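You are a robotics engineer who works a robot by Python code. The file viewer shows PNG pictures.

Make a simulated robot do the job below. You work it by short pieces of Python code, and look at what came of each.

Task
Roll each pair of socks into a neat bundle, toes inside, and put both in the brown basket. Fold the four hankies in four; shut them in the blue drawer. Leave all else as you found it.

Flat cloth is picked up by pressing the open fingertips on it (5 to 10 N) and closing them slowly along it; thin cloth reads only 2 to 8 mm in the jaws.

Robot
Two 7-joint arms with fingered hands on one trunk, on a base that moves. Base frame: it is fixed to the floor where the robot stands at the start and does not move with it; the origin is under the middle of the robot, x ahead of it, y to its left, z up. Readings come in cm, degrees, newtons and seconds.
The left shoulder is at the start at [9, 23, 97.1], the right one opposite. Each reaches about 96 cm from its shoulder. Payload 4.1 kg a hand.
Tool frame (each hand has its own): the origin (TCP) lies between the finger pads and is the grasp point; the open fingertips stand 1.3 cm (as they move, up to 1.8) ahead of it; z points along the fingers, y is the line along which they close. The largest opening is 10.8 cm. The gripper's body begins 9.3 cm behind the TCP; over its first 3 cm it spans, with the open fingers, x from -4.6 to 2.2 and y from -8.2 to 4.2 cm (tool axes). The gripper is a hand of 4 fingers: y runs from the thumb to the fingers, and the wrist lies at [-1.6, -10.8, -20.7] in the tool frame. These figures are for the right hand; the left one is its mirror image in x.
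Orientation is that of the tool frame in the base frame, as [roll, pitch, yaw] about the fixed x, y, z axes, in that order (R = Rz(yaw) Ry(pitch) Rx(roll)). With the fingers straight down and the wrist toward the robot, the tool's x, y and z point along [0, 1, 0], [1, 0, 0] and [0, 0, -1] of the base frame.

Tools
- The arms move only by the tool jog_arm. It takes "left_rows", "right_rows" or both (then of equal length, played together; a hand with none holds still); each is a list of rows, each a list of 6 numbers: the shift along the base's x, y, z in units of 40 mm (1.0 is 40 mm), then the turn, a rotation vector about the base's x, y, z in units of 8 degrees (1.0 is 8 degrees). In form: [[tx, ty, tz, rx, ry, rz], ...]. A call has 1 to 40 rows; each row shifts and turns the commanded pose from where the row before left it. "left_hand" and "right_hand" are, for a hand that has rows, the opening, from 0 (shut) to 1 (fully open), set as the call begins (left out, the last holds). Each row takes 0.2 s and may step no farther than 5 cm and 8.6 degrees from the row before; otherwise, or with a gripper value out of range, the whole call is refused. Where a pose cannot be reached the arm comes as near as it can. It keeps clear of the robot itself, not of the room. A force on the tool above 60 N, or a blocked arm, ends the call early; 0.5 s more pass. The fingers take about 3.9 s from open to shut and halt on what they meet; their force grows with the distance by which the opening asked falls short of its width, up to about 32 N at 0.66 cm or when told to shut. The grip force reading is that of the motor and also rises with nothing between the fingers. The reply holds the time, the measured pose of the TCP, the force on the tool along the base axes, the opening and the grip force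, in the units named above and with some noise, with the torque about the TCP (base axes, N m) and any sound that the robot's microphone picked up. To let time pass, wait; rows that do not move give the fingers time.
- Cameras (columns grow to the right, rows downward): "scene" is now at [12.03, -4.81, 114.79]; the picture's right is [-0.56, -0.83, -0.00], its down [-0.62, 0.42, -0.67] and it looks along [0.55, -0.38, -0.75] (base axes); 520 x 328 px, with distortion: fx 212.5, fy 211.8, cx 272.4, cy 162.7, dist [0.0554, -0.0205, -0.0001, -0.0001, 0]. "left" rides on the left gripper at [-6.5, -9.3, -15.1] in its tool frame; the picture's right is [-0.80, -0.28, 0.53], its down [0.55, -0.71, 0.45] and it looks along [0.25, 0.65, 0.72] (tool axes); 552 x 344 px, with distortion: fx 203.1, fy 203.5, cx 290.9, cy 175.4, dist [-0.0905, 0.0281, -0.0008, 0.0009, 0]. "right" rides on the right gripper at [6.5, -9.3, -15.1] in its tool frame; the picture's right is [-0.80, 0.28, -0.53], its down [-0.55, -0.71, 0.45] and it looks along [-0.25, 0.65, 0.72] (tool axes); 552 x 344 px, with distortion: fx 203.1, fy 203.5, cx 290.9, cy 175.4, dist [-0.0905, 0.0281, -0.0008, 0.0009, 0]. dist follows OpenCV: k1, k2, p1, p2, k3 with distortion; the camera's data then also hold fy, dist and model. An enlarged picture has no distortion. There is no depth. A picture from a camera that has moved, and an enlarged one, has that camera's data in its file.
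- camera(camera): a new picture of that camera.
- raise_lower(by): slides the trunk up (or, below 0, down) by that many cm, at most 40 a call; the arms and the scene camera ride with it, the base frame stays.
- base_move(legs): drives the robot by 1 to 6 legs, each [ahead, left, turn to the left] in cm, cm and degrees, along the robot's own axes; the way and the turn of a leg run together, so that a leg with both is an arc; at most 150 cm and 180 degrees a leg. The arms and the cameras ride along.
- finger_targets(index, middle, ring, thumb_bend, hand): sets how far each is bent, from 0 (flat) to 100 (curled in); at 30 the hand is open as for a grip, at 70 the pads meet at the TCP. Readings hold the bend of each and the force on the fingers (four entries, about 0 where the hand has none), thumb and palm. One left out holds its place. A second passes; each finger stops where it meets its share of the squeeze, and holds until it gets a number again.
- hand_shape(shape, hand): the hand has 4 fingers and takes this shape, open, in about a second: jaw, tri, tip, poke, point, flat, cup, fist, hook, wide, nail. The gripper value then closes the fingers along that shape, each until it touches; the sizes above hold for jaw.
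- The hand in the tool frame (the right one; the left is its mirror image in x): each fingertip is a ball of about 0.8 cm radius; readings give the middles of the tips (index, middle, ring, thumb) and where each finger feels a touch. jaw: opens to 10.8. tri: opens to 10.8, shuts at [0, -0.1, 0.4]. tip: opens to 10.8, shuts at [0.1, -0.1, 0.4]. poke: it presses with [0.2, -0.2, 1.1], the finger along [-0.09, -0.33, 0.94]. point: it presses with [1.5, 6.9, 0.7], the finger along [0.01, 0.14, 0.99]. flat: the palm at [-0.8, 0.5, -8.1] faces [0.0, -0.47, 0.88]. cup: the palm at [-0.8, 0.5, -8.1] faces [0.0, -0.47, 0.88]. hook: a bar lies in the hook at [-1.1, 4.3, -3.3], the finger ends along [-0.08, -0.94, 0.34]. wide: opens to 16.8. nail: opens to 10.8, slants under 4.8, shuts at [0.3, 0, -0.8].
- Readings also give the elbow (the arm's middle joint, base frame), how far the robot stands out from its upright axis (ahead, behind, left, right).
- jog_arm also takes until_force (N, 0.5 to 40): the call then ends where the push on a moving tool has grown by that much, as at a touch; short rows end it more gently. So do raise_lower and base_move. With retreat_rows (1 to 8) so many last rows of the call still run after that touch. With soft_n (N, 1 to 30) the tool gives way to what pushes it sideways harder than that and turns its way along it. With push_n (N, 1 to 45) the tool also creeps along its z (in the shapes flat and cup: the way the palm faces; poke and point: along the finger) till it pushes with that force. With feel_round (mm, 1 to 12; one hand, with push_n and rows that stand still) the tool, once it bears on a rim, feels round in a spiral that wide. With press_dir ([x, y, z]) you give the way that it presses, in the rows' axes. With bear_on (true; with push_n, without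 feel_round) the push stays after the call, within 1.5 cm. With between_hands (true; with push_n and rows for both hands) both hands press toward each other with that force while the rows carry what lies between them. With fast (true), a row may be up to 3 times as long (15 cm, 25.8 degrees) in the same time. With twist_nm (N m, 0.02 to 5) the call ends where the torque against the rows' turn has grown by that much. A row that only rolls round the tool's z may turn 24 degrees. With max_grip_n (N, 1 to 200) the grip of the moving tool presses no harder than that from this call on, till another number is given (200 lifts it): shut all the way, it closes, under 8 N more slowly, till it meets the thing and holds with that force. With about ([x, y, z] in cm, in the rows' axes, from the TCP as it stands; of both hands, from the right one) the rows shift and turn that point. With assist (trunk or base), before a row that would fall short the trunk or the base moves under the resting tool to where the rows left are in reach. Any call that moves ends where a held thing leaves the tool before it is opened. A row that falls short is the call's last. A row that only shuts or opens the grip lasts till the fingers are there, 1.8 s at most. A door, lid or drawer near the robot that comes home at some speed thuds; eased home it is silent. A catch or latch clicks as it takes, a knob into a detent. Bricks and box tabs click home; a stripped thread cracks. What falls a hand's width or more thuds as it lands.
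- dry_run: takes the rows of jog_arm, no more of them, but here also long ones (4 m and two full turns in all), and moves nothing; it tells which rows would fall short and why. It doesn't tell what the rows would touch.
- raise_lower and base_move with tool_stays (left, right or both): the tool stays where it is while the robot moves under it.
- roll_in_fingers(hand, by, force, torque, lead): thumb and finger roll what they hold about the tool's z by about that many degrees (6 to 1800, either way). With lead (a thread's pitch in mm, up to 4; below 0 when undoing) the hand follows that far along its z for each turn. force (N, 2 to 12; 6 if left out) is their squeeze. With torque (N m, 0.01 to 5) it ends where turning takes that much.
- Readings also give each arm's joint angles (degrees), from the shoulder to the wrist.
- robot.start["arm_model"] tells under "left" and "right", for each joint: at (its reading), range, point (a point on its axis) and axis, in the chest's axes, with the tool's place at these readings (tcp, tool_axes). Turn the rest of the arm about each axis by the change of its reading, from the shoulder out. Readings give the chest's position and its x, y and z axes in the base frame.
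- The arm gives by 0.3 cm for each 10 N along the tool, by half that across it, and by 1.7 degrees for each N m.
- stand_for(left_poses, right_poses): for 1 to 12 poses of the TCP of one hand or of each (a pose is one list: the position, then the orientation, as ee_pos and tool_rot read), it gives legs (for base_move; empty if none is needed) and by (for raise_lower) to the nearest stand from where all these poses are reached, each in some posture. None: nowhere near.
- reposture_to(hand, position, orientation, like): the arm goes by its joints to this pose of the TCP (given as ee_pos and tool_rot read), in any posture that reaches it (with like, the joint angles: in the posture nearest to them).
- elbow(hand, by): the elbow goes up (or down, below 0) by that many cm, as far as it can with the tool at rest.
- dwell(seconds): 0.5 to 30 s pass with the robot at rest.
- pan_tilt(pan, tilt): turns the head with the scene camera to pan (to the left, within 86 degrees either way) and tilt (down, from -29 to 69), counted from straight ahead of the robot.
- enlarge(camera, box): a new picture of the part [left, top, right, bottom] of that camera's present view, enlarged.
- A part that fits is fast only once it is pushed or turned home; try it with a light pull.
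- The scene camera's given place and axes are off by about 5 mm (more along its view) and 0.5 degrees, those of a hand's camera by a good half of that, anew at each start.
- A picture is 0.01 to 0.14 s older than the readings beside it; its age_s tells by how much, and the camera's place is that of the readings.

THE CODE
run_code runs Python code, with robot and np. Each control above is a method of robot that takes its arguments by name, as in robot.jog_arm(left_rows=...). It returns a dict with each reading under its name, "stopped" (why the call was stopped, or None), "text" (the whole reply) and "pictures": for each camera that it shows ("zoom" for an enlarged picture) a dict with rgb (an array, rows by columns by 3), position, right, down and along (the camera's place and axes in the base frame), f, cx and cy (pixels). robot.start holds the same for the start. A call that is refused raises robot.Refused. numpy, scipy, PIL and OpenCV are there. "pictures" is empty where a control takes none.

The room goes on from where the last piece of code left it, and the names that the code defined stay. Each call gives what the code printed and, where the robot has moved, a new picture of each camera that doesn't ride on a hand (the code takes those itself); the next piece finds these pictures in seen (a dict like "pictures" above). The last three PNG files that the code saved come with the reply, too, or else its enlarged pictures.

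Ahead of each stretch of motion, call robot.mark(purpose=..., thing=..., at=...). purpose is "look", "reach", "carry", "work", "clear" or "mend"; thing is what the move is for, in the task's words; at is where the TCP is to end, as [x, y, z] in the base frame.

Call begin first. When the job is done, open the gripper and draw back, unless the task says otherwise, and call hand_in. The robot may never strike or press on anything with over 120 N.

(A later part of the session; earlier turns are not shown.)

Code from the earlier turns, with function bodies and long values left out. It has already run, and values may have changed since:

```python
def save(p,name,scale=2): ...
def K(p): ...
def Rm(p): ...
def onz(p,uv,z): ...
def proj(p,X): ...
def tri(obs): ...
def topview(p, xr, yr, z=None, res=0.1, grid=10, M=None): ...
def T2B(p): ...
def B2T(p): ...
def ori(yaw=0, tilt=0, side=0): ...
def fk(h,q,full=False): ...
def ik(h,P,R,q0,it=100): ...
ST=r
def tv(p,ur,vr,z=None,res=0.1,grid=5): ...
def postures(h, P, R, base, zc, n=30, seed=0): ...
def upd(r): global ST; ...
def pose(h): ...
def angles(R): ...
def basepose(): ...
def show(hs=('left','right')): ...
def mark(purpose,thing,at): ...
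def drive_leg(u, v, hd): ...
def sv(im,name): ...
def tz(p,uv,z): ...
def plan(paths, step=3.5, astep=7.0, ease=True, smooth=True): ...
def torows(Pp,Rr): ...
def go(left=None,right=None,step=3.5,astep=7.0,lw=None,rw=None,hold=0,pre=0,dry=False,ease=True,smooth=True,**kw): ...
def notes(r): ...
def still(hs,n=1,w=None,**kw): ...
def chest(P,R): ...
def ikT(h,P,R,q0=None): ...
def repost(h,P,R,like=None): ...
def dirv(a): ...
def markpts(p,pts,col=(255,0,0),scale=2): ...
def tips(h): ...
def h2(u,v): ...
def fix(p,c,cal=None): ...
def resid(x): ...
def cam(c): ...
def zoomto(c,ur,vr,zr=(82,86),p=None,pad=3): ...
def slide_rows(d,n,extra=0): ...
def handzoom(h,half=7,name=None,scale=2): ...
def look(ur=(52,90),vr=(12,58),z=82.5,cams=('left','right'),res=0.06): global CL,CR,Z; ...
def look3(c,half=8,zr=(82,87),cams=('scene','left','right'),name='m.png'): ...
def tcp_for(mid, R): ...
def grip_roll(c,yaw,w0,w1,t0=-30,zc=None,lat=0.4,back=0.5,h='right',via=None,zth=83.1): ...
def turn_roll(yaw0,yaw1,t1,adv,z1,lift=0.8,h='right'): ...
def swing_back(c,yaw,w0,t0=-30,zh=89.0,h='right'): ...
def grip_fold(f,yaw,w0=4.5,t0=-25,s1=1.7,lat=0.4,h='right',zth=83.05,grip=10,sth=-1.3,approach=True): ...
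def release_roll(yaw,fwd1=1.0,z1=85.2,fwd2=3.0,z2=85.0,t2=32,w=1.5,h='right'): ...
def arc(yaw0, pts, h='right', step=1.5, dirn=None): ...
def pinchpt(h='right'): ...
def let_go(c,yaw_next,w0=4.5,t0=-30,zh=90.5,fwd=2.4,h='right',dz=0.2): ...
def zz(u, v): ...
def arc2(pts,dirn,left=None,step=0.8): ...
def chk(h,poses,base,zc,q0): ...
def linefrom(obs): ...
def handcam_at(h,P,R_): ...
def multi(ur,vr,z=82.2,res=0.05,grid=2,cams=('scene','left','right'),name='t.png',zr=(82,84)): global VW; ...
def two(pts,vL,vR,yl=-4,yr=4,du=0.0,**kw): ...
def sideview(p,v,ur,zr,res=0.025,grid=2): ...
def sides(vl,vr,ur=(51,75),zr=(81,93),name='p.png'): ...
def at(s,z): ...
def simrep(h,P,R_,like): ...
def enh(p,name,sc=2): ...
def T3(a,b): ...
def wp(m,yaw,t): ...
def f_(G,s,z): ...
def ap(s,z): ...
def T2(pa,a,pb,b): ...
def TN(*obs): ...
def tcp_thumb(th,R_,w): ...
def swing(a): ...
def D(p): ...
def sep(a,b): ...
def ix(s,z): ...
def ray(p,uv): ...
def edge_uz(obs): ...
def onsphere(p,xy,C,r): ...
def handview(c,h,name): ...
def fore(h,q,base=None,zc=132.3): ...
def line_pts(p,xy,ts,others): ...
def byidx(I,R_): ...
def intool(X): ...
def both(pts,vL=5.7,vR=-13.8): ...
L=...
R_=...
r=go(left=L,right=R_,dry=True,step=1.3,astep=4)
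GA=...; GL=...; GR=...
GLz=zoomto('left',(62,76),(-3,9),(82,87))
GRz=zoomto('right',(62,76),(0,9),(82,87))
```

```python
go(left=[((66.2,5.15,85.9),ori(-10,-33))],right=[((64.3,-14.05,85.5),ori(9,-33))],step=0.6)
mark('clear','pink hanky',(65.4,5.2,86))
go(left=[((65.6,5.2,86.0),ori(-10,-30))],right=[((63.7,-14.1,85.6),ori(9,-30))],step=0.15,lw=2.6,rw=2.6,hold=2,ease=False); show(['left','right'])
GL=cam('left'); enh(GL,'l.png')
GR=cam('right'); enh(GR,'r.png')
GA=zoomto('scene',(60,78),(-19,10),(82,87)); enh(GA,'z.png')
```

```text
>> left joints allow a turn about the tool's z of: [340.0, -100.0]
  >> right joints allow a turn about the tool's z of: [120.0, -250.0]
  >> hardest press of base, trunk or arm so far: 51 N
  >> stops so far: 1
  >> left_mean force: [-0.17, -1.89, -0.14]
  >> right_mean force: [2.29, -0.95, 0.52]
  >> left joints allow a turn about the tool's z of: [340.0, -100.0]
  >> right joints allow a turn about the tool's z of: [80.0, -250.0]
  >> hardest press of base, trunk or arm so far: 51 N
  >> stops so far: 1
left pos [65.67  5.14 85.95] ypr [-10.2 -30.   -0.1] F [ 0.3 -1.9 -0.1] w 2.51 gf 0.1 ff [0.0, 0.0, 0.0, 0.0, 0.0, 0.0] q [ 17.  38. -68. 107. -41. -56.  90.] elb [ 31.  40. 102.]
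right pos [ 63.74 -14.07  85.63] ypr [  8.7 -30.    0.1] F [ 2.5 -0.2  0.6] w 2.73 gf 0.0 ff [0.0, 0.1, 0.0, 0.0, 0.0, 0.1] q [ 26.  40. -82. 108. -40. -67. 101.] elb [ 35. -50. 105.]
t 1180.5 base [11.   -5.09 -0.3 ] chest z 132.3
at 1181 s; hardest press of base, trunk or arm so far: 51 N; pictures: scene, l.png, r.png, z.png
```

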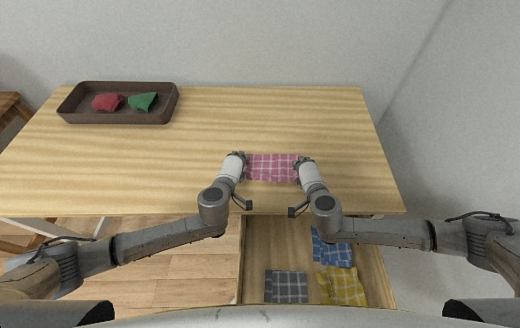

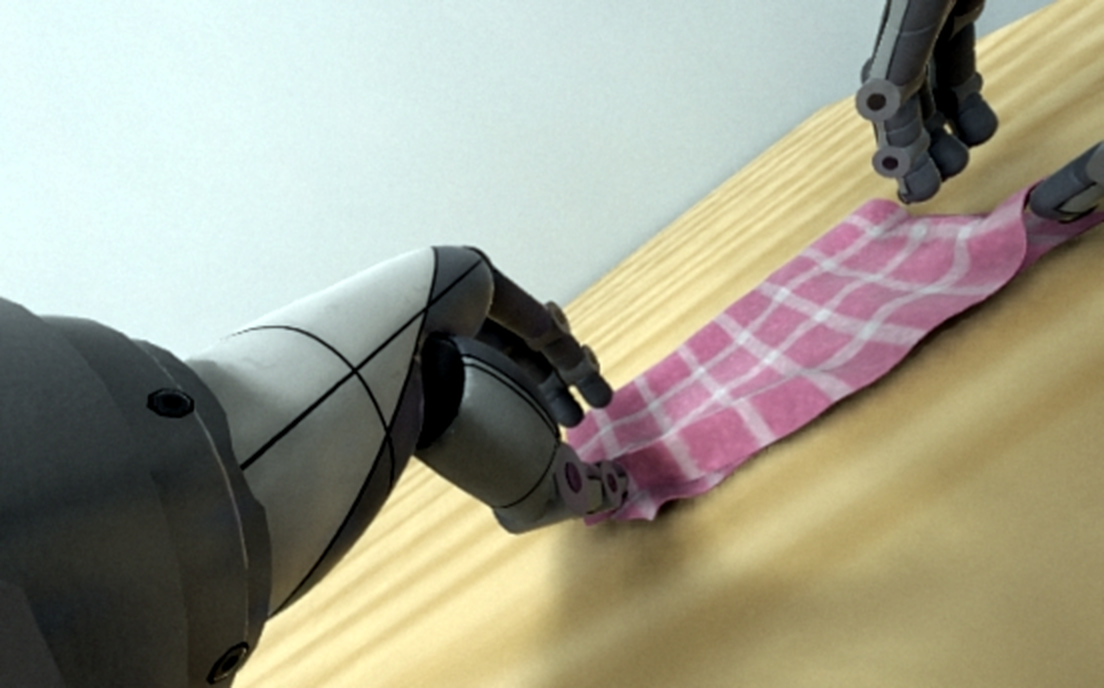

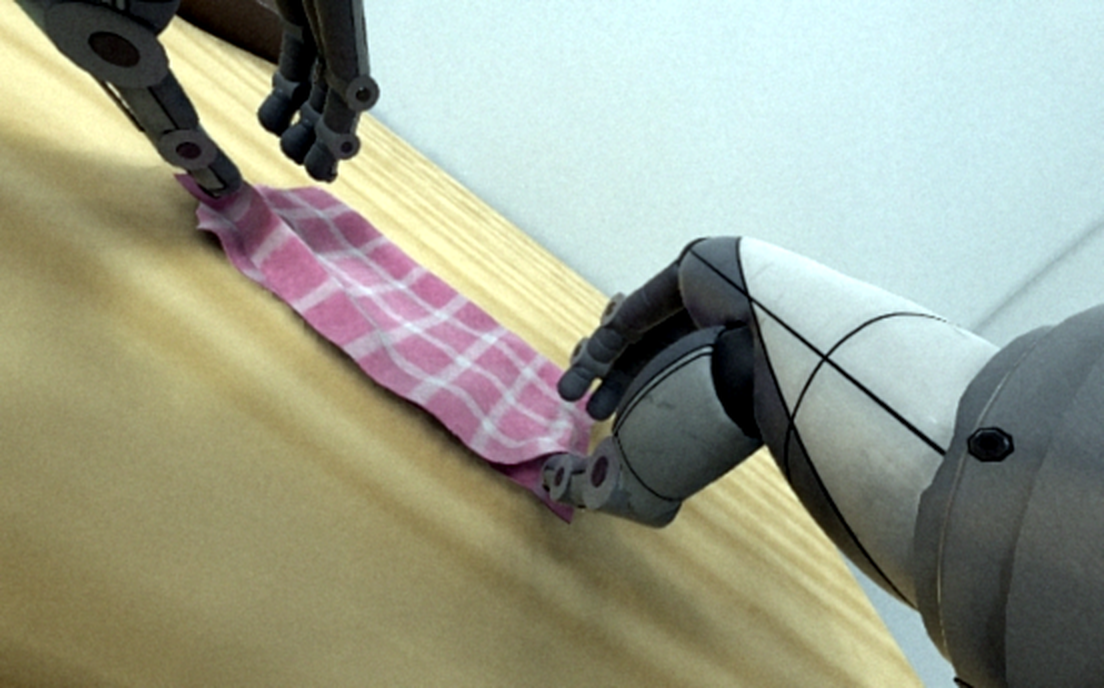

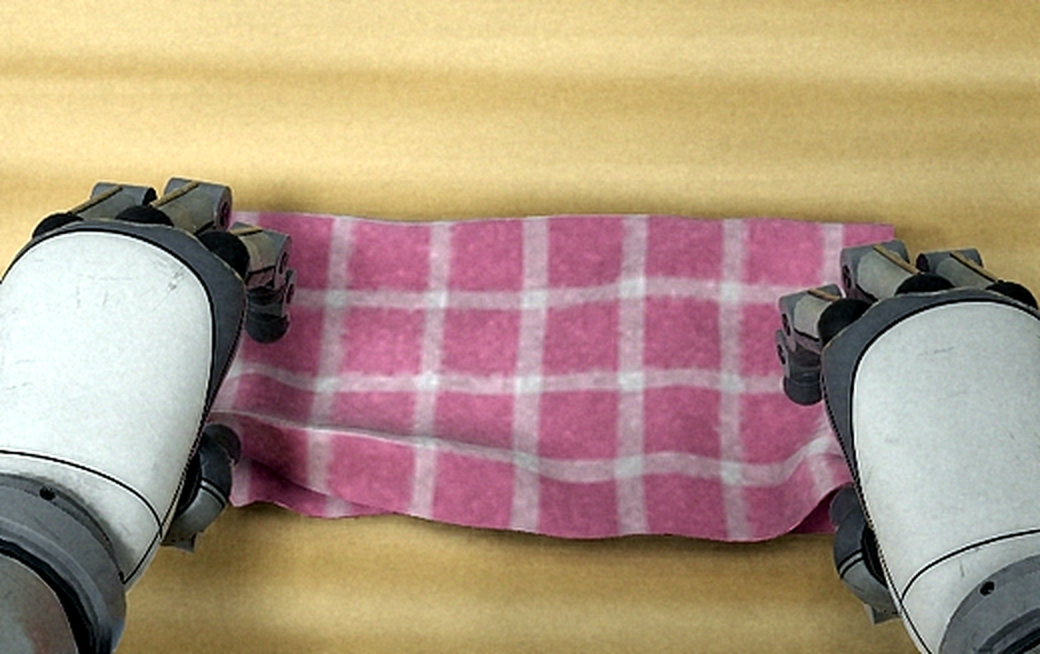

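```python
L=[((63.3,5.5,86.0),ori(-10,-28)),((61.8,6.2,87.5),ori(-16,-24)),((62,8.5,91.5),ori(-40,-16))]
R_=[((61.5,-14.3,85.6),ori(9,-28)),((59.8,-15.5,87.3),ori(9,-24)),((61,-26,94),ori(9,-16))]
r=go(left=L,right=R_,dry=True,step=1.5,astep=5)
if 'every row' in r['text']:
    mark('clear','pink hanky',(62,8.5,91.5))
    go(left=L,right=R_,step=1.5,astep=5); show(['left','right'])
    multi((58,80),(-20,12),z=82.6,res=0.055)
    enh(VW['scene'],'z.png'); enh(VW['left'],'l.png')
```

```text
13 rows; every row is in reach
left fingertips at the last pose, as now bent (base frame): [[62.5, -10.7, 91.7], [64.0, -9.6, 91.7], [65.4, -8.6, 92.1], [60.9, -6.7, 90.6]]
right fingertips at the last pose, as now bent (base frame): [[54.0, -40.8, 94.2], [53.7, -42.7, 94.2], [53.5, -44.3, 94.5], [49.7, -41.3, 93.1]]
  >> left joints allow a turn about the tool's z of: [310.0, -120.0]
  >> right joints allow a turn about the tool's z of: [60.0, -340.0]
  >> hardest press of base, trunk or arm so far: 51 N
  >> stops so far: 1
left pos [62.    8.56 91.54] ypr [-39.9 -16.    0. ] F [-1.3 -1.4 -2. ] w 2.51 gf 0.0 ff [0.1, 0.1, 0.1, 0.0, 0.1, 0.1] q [ 33.  62. -78. 123.  -7. -35.  70.] elb [ 36.  49. 117.]
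right pos [ 60.94 -26.    94.08] ypr [  9.  -16.2   0. ] F [ 2.4  1.2 -0.2] w 2.73 gf 0.1 ff [0.0, 0.0, 0.0, 0.1, 0.1, 0.1] q [ 30.  64. -78. 132. -15. -65.  92.] elb [ 33. -61. 117.]
t 1183.7 base [11.   -5.09 -0.3 ] chest z 132.4
at 1184 s; hardest press of base, trunk or arm so far: 51 N; pictures: scene, t.png, z.png, l.png
```

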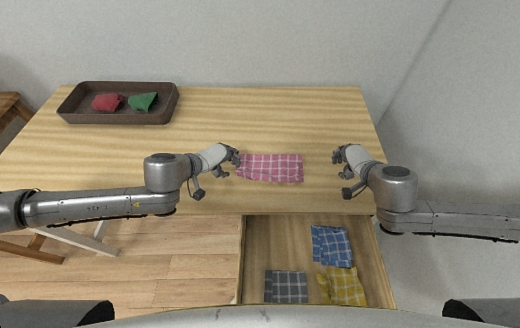

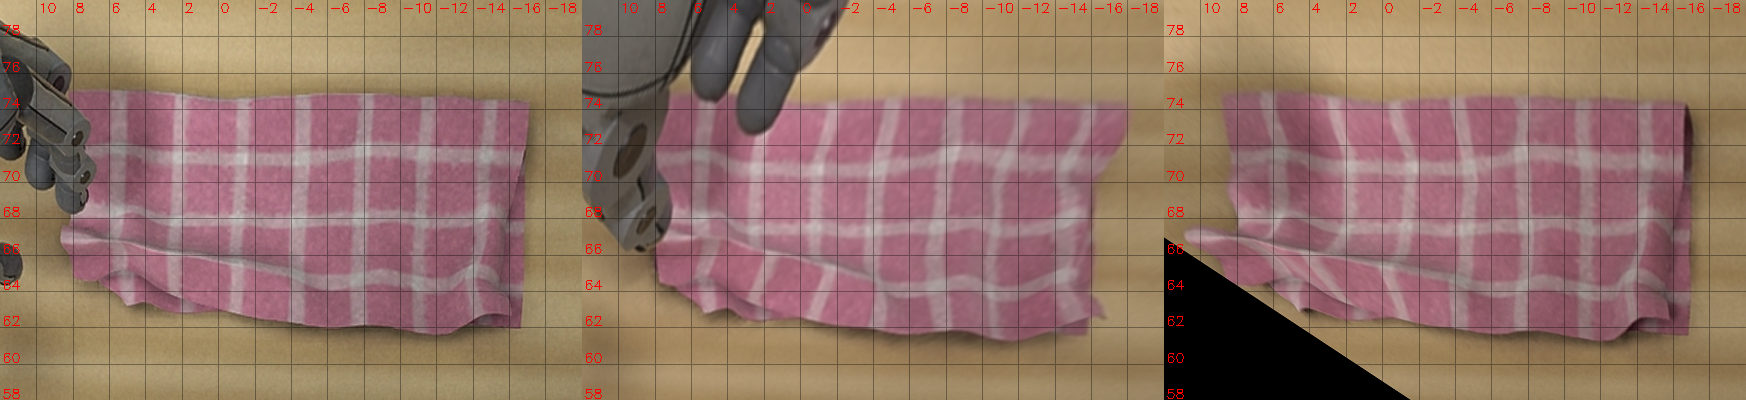

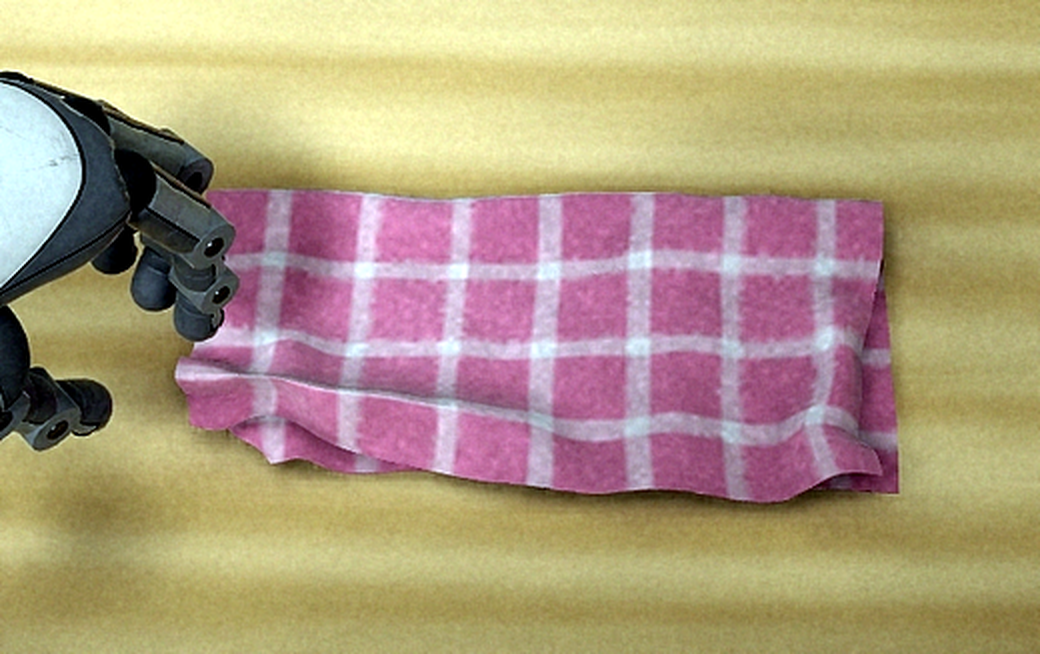

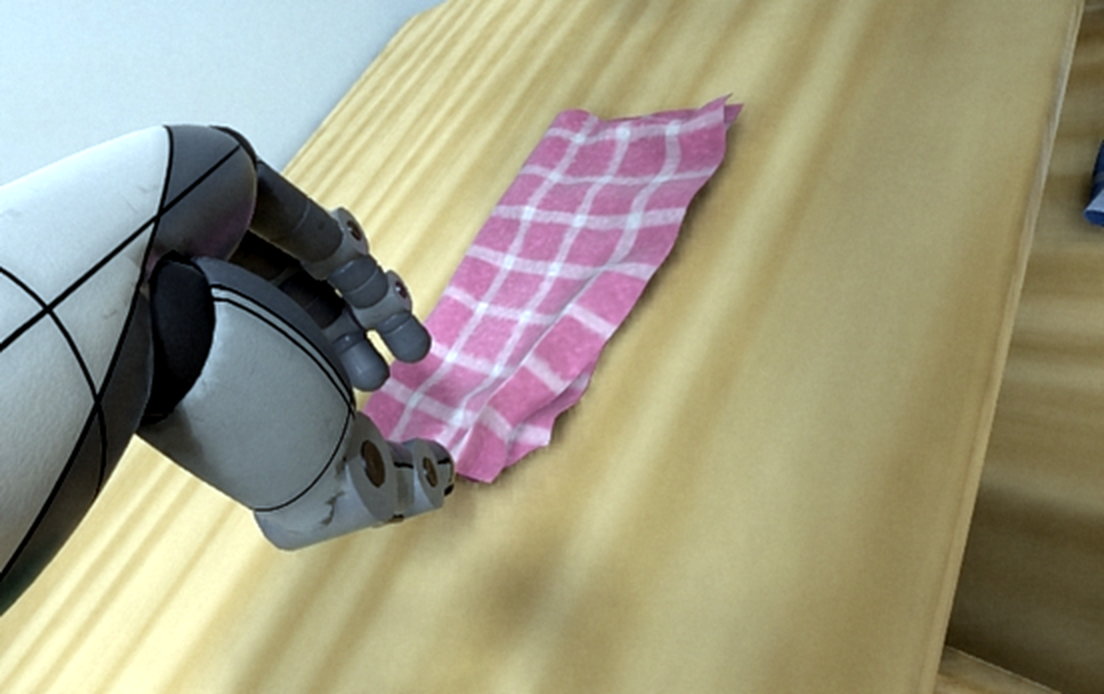

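```python
print('ridge',TN((VW['scene'],(262,375)),(VW['left'],(470,422))))
path=[((65.5,2,90.5),ori(-65,-9)),((68.3,-5,88),ori(-87,-3)),((68.6,-6.05,85.5),ori(-91,-0.8))]
chk('left',path,basepose(),132.3,ST['left_joint angles'])
r=go(left=path,dry=True,step=2.5)
if 'every row' in r['text']:
    mark('reach','pink hanky',(68.6,-6.05,83.3))
    go(left=path,step=2.2,astep=6,lw=6.8); show(['left']); print(tips('left').round(1))
    multi((58,80),(-20,12),z=82.6,res=0.055)
```

```text
ridge (array([66.7,  5.6, 82.9]), [0.13, 0.13])
l [65.5  2.  90.5] [-65.  -9.  -0.] q [  63.   54. -101.  111.   20.  -16.   51.] e 0.0 elb [ 48.  43. 125.] wr [ 61.  15. 109.]
l [68.3 -5.  88. ] [-87.  -3.  -0.] q [  86.   34. -128.   94.   38.    8.   42.] e 0.0 elb [ 57.  28. 133.] wr [ 69.   7. 108.]
l [68.6  -6.05 85.5 ] [-91.  -1.   0.] q [  87.   27. -133.   87.   39.   12.   42.] e 0.0 elb [ 58.  24. 132.] wr [ 70.   5. 106.]
10 rows; every row is in reach
left fingertips at the last pose, as now bent (base frame): [[62.9, -26.0, 85.1], [64.8, -26.6, 85.1], [66.4, -27.1, 85.5], [65.1, -22.2, 85.1]]
  >> left joints allow a turn about the tool's z of: [190.0, -180.0]
  >> hardest press of base, trunk or arm so far: 51 N
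  >> stops so far: 1
left pos [68.61 -6.17 85.5 ] ypr [-90.6  -0.7   0. ] F [ 0.  -1.9  0.1] w 6.86 gf 0.1 ff [0.0, 0.0, 0.0, 0.0, 0.0, 0.0] q [  86.   29. -131.   88.   33.   11.   47.] elb [ 58.  25. 131.]
t 1186.5 base [11.   -5.09 -0.3 ] chest z 132.28
[[ 67.7 -10.2  85.1]
 [ 69.6 -10.3  85.1]
 [ 71.2 -10.4  85.6]
 [ 69.   -2.1  85.2]]
at 1187 s; hardest press of base, trunk or arm so far: 51 N; pictures: scene, t.png
```

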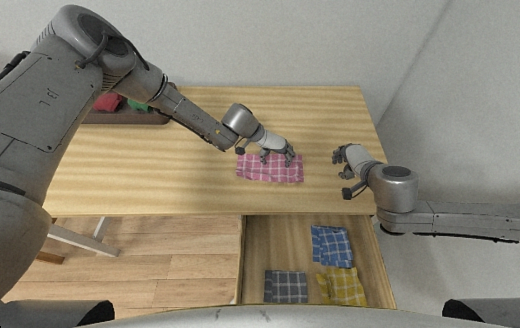

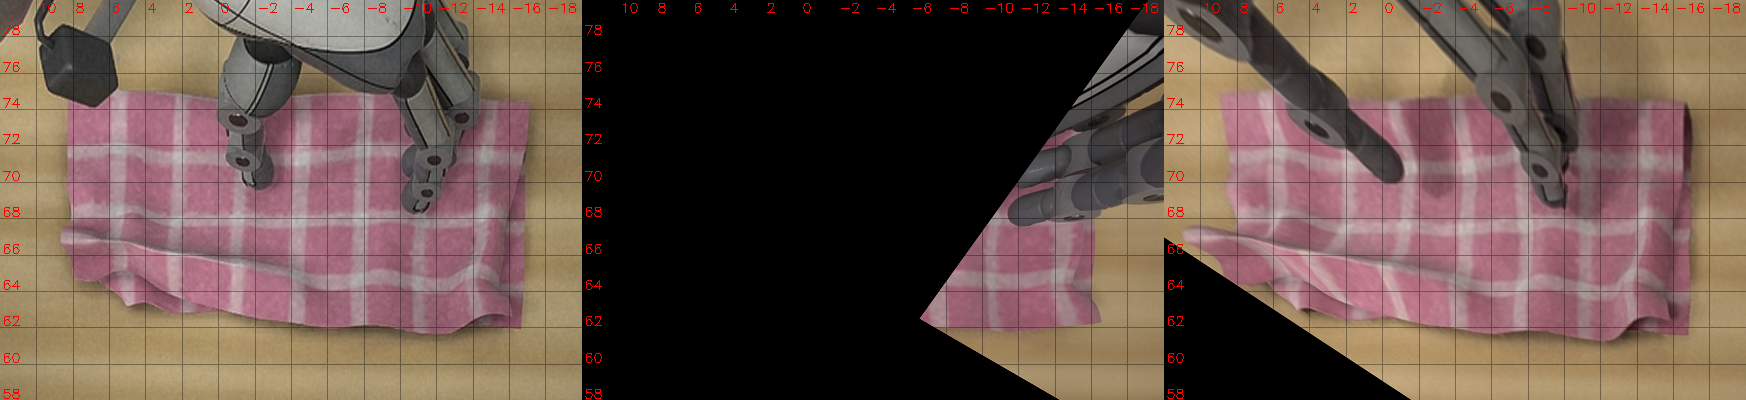

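```python
go(left=[((68.3,-5.8,83.6),ori(-91,-0.6))],step=1.0)
r=still(['left'],4,push_n=7)
show(['left']); print(tips('left').round(1))
mark('work','pink hanky',(68.3,-5.8,83.3))
r=still(['left'],14,w=0,push_n=7,max_grip_n=10)
show(['left']); print(tips('left').round(1))
multi((58,80),(-20,12),z=82.6,res=0.055)
enh(VW['scene'],'z.png'); GL=zoomto('left',(60,76),(-12,0),(82,86)); enh(GL,'l.png')
```

```text
>> left joints allow a turn about the tool's z of: [190.0, -180.0]
  >> hardest press of base, trunk or arm so far: 51 N
  >> stops so far: 1
  >> left_mean force: [-1.68, -1.42, 3.99]
  >> left_touch: [-, -, -, [0.08, -4.67, 1.16]]
  >> right_mean force: [2.45, -0.45, -1.04]
  >> left joints allow a turn about the tool's z of: [200.0, -190.0]
  >> hardest press of base, trunk or arm so far: 51 N
  >> stops so far: 1
left pos [68.26 -5.72 83.25] ypr [-91.1  -0.9   0. ] F [-1.4 -1.7  6. ] w 6.67 gf 0.1 ff [0.0, 0.0, 0.0, 0.0, 0.3, 0.1] q [  83.   28. -131.   86.   32.   12.   45.] elb [ 58.  25. 129.]
t 1189.3 base [11.   -5.09 -0.3 ] chest z 132.28
[[ 67.3  -9.8  82.8]
 [ 69.2  -9.9  82.9]
 [ 70.8 -10.   83.3]
 [ 68.8  -1.4  83. ]]
  >> left_mean force: [-1.5, -1.42, 7.0]
  >> left_touch: [-, -, -, [-0.43, -1.76, 1.42]]
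  >> right_mean force: [1.64, -0.94, -1.04]
  >> left joints allow a turn about the tool's z of: [200.0, -190.0]
  >> hardest press of base, trunk or arm so far: 51 N
  >> stops so far: 1
left pos [68.26 -5.75 83.4 ] ypr [-91.1  -0.7   0.1] F [-1.1 -2.   6.9] w 0.0 gf 9.9 ff [0.0, 0.0, 0.1, 0.0, 0.7, 0.0] q [  84.   28. -131.   86.   32.   12.   45.] elb [ 58.  25. 130.]
t 1195.4 base [11.   -5.09 -0.3 ] chest z 132.28
[[67.3 -5.9 83. ]
 [69.2 -6.  83.1]
 [70.9 -5.9 83.4]
 [68.3 -4.5 83. ]]
at 1195 s; hardest press of base, trunk or arm so far: 51 N; pictures: scene, t.png, z.png, l.png
```

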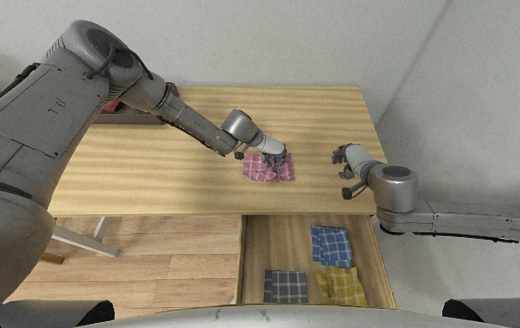

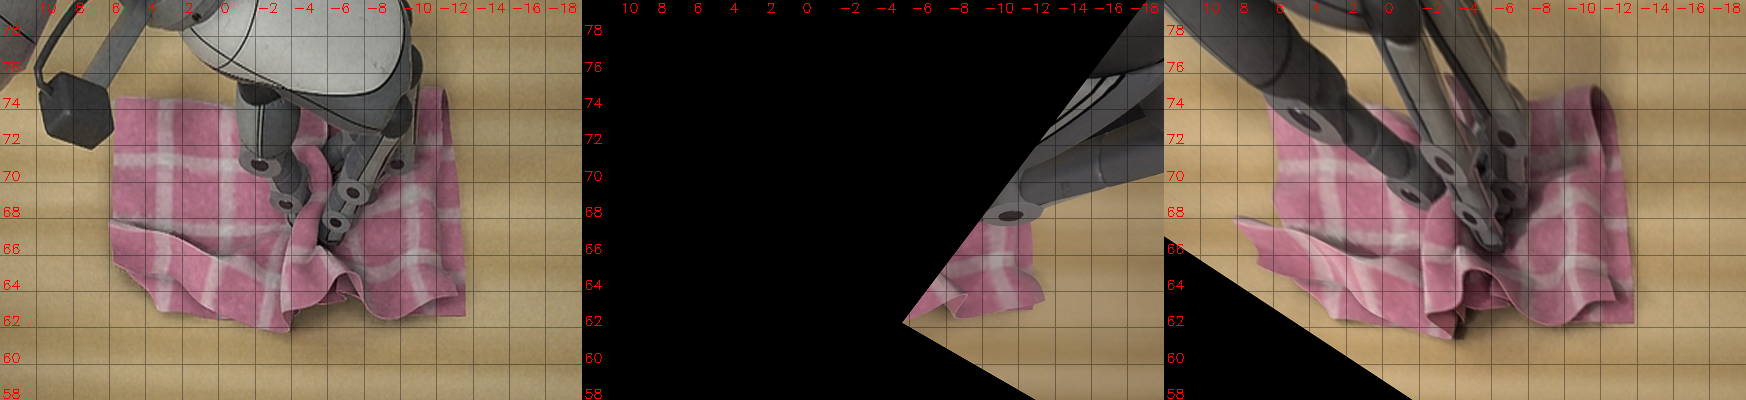

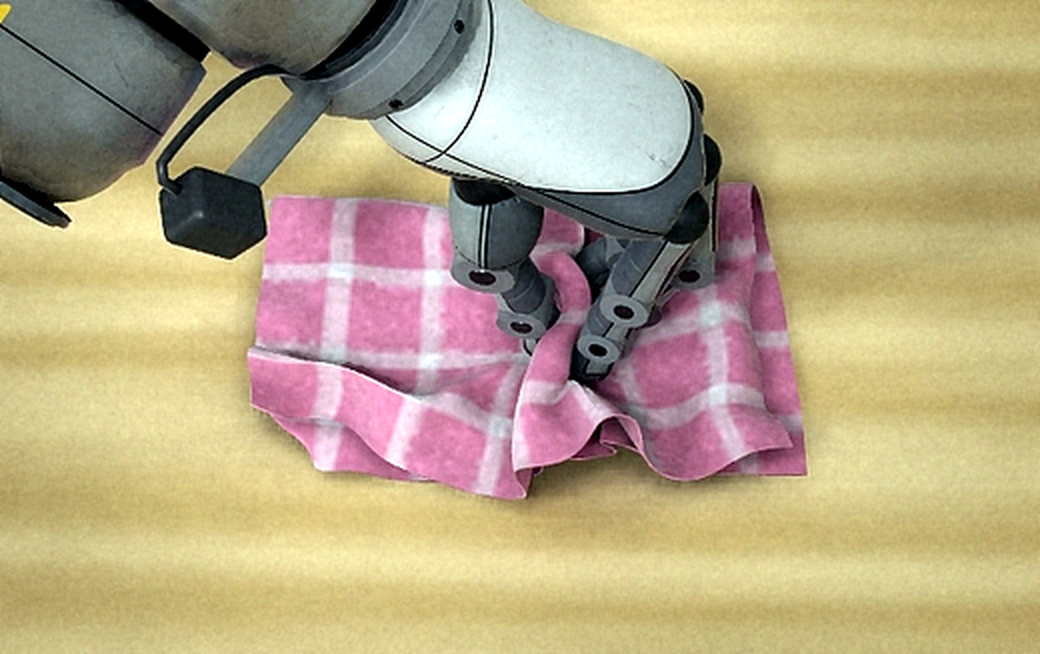

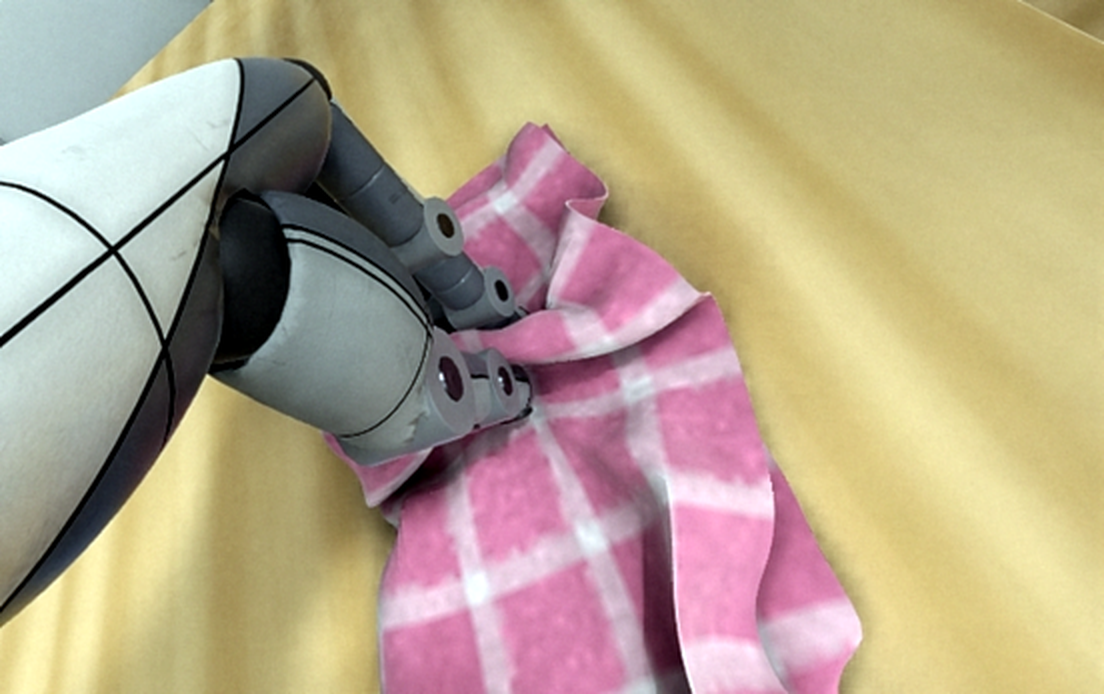

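```python
path=[((68.2,-5.7,88),ori(-91,-2)),((67.3,-5.2,93),ori(-91,-6)),((65,-4,97.3),ori(-90,-12))]
r=go(left=path,dry=True)
if 'every row' in r['text']:
    mark('work','pink hanky',(65,-4,97.3))
    go(left=path,step=0.9,astep=3); show(['left'])
    GL=zoomto('left',(57,73),(-11,3),(84,97)); enh(GL,'l.png')
    GA=zoomto('scene',(57,73),(-14,6),(84,97)); enh(GA,'z.png')
    GR=zoomto('right',(57,73),(-12,4),(84,97)); enh(GR,'r.png')
```

```text
6 rows; every row is in reach
left fingertips at the last pose, as now bent (base frame): [[60.6, -21.2, 96.6], [62.4, -21.9, 96.6], [64.1, -22.0, 97.0], [61.8, -20.1, 96.3]]
  >> left joints allow a turn about the tool's z of: [200.0, -160.0]
  >> hardest press of base, trunk or arm so far: 51 N
  >> stops so far: 1
left pos [64.99 -3.92 96.99] ypr [-90.4 -12.    0.2] F [ 1.  -3.1 -2.2] w 0.0 gf 10.7 ff [0.0, 0.0, 0.0, 0.1, 0.0, 0.0] q [  88.   47. -122.  108.   28.   10.   44.] elb [ 55.  35. 136.]
t 1199.5 base [11.   -5.09 -0.3 ] chest z 132.27
at 1200 s; hardest press of base, trunk or arm so far: 51 N; pictures: scene, l.png, z.png, r.png
```

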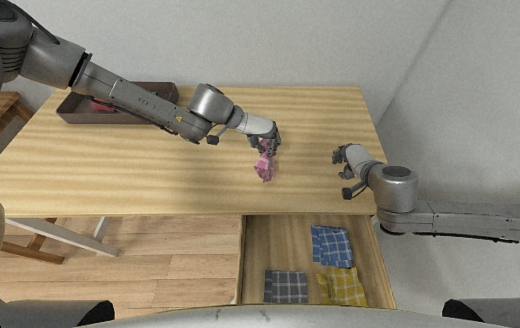

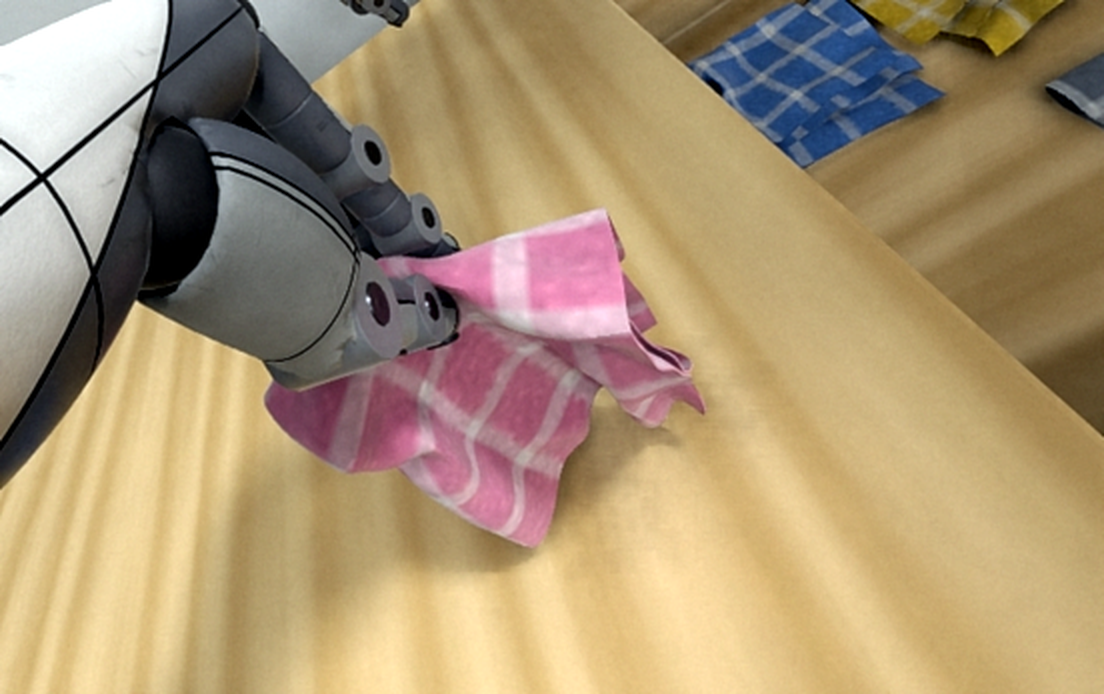

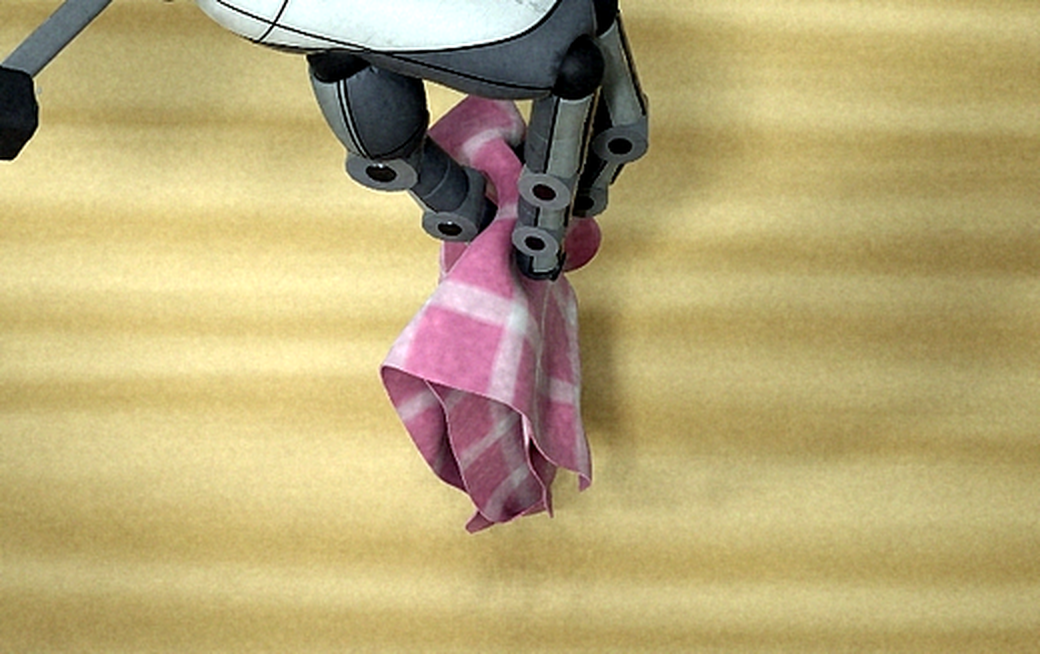

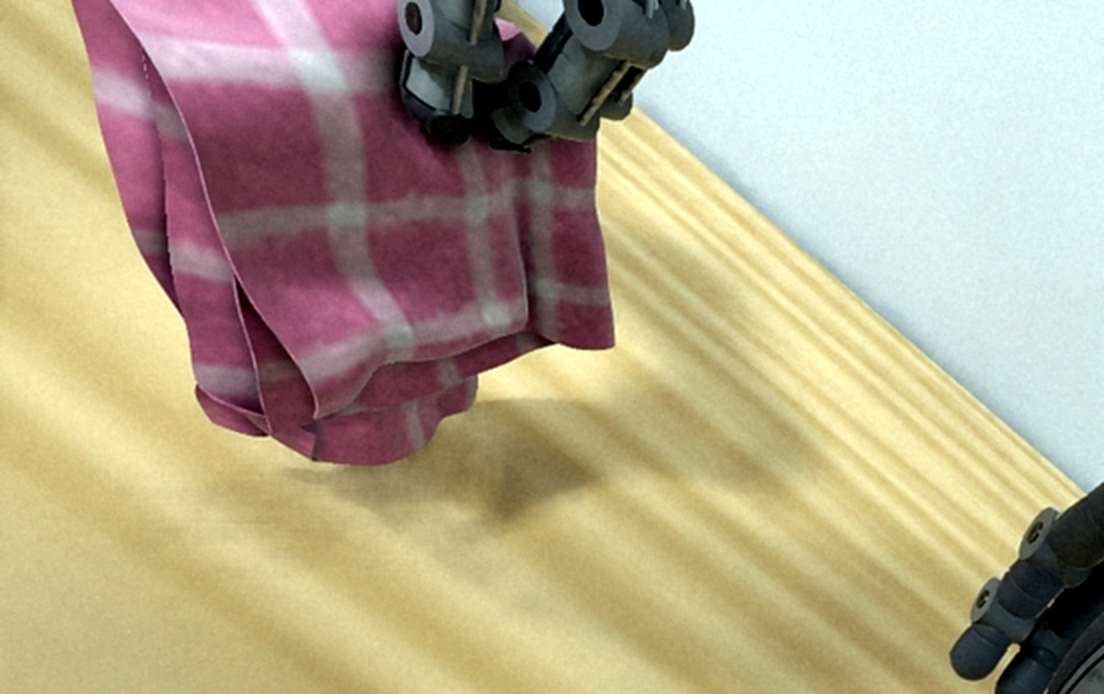

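```python
U=43.0
pa=[((56,4,97.5),ori(-90,-20)),((46.5,12,96),ori(-90,-24)),((U+0.3,15.3,89.5),ori(-90,-22)),((U,15,82.8),ori(-90,-17))]
pb=[((U,11,79.8),ori(-90,-11)),((U,5,78.9),ori(-90,-4)),((U,1,77.6),ori(-90,1)),((U,-2,76.0),ori(-90,4))]
pc=[((U,-6,73.3),ori(-90,8)),((U,-10,71.2),ori(-90,11)),((U,-13.2,70.2),ori(-90,12))]
chk('left',pa+pb+pc,basepose(),132.3,ST['left_joint angles'])
r=go(left=pa+pb+pc,dry=True)
if 'every row' in r['text']:
    mark('carry','pink hanky',(U,-13.8,69.7))
    go(left=pa+pb,step=1.4,astep=4); show(['left'])
    GL=zoomto('left',(35,51),(-5,10),(68,78)); enh(GL,'l.png')
    GA=zoomto('scene',(33,53),(-10,10),(68,78)); enh(GA,'z.png')
```

```text
l [56.   4.  97.5] [-90. -20.   0.] q [  74.   65. -116.  122.   22.   10.   35.] e 0.0 elb [ 46.  46. 133.] wr [ 58.  21. 113.]
l [46.5 12.  96. ] [-90. -24.  -0.] q [  60.   81. -116.  130.   14.   16.   25.] e 0.0 elb [ 36.  53. 133.] wr [ 48.  30. 111.]
l [43.3 15.3 89.5] [-90. -22.  -0.] q [  50.   80. -114.  125.   14.   17.   17.] e 0.0 elb [ 34.  54. 129.] wr [ 45.  33. 105.]
l [43.  15.  82.8] [-90. -17.  -0.] q [  43.   73. -111.  119.   16.   11.   13.] e 0.0 elb [ 35.  53. 124.] wr [45. 31. 99.]
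l [43.  11.  79.8] [-90. -11.   0.] q [  41.   65. -107.  120.   17.   -3.   13.] e 0.0 elb [ 37.  50. 120.] wr [45. 26. 98.]
l [43.   5.  78.9] [-90.  -4.   0.] q [  42.   55. -105.  122.   17.  -21.   18.] e 0.0 elb [ 40.  46. 116.] wr [45. 17. 99.]
l [43.   1.  77.6] [-90.   1.   0.] q [  43.   47. -105.  121.   19.  -31.   21.] e 0.0 elb [ 43.  42. 113.] wr [45. 11. 98.]
l [43. -2. 76.] [-90.   4.   0.] q [  44.   41. -105.  118.   20.  -36.   22.] e 0.0 elb [ 44.  38. 111.] wr [45.  7. 97.]
l [43.  -6.  73.3] [-90.   8.   0.] q [  44.   32. -105.  111.   22.  -41.   24.] e 0.0 elb [ 45.  33. 109.] wr [45.  2. 95.]
l [ 43.  -10.   71.2] [-90.  11.   0.] q [  45.   24. -106.  104.   25.  -44.   24.] e 0.0 elb [ 46.  28. 107.] wr [45. -3. 94.]
l [ 43.  -13.2  70.2] [-90.  12.   0.] q [  45.   18. -106.   99.   27.  -45.   24.] e 0.0 elb [ 46.  24. 106.] wr [45. -7. 93.]
22 rows; every row is in reach
left fingertips at the last pose, as now bent (base frame): [[37.0, -24.1, 69.7], [38.8, -24.8, 69.7], [40.5, -25.0, 70.1], [38.2, -23.0, 70.0]]
  >> left joints allow a turn about the tool's z of: [50.0, -160.0]
  >> hardest press of base, trunk or arm so far: 51 N
  >> stops so far: 1
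  >> left joints allow a turn about the tool's z of: [50.0, -150.0]
  >> hardest press of base, trunk or arm so far: 51 N
  >> stops so far: 1
left pos [42.96 -2.02 75.99] ypr [-89.7   4.2  -0.3] F [-0.8 -0.3 -0.4] w 0.0 gf 10.4 ff [0.0, 0.1, 0.1, 0.0, 0.0, 0.0] q [  44.   41. -105.  118.   20.  -37.   22.] elb [ 44.  39. 111.]
t 1210.1 base [11.   -5.09 -0.3 ] chest z 132.25
at 1211 s; hardest press of base, trunk or arm so far: 51 N; pictures: scene, l.png, z.png
```

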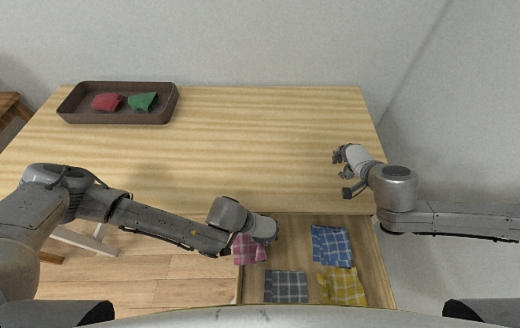

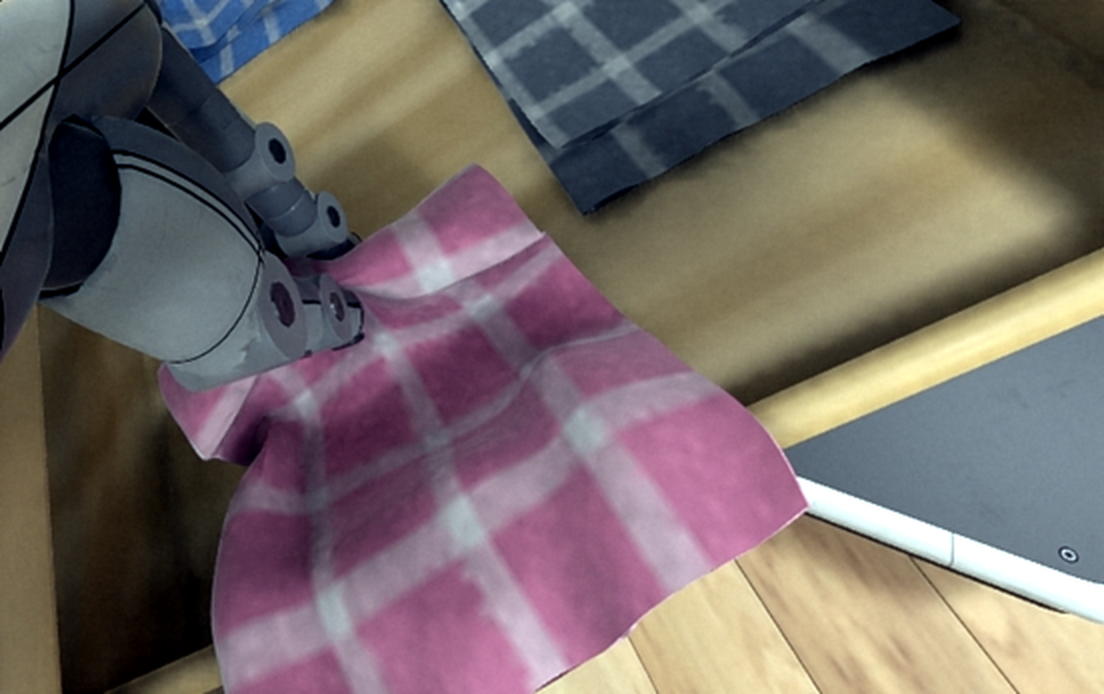

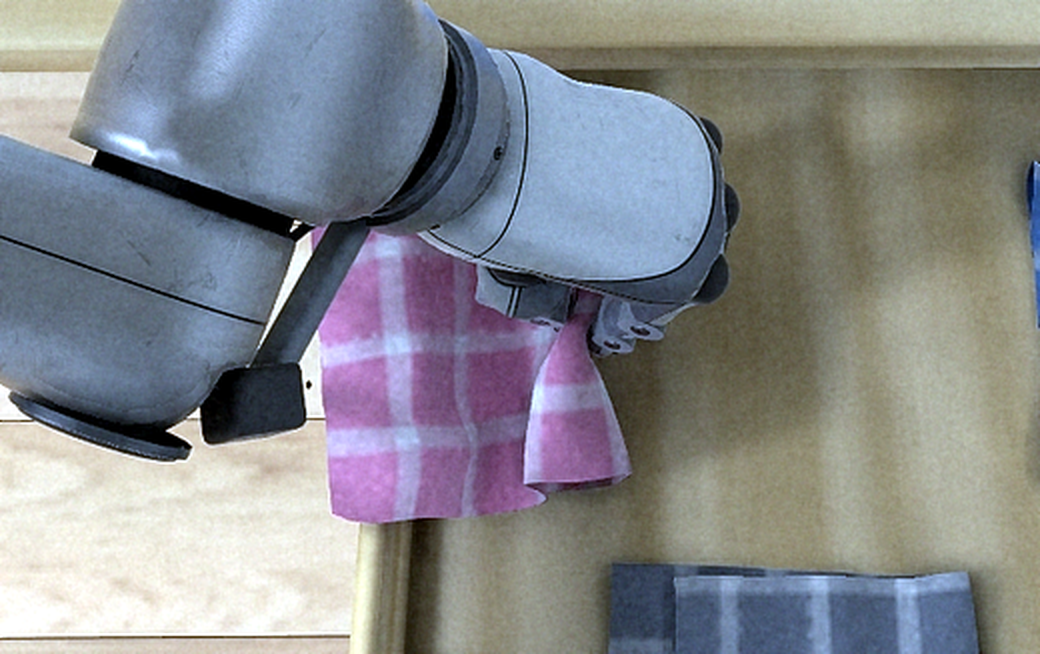

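```python
go(left=pc,step=1.0,astep=4); show(['left']); print(tips('left').round(1))
GL=zoomto('left',(34,52),(-17,4),(67,72)); enh(GL,'l.png')
GA=zoomto('scene',(33,53),(-20,7),(67,72)); enh(GA,'z.png')
sv(tv(GL,(32,54),(-20,6),z=68.3,res=0.035,grid=2),'t.png')
```

```text
>> left joints allow a turn about the tool's z of: [30.0, -110.0]
  >> hardest press of base, trunk or arm so far: 51 N
  >> stops so far: 1
left pos [ 43.   -13.17  70.16] ypr [-90.   11.7  -0.1] F [-1.3  0.8 -0.5] w 0.0 gf 10.0 ff [0.0, 0.0, 0.0, 0.0, 0.1, 0.0] q [  45.   19. -106.  100.   26.  -45.   24.] elb [ 46.  25. 106.]
t 1213.9 base [11.   -5.09 -0.3 ] chest z 132.25
[[ 42.1 -13.2  69.8]
 [ 44.  -13.4  69.8]
 [ 45.7 -13.3  70.1]
 [ 43.1 -11.9  70.1]]
at 1214 s; hardest press of base, trunk or arm so far: 51 N; pictures: scene, l.png, z.png, t.png
```

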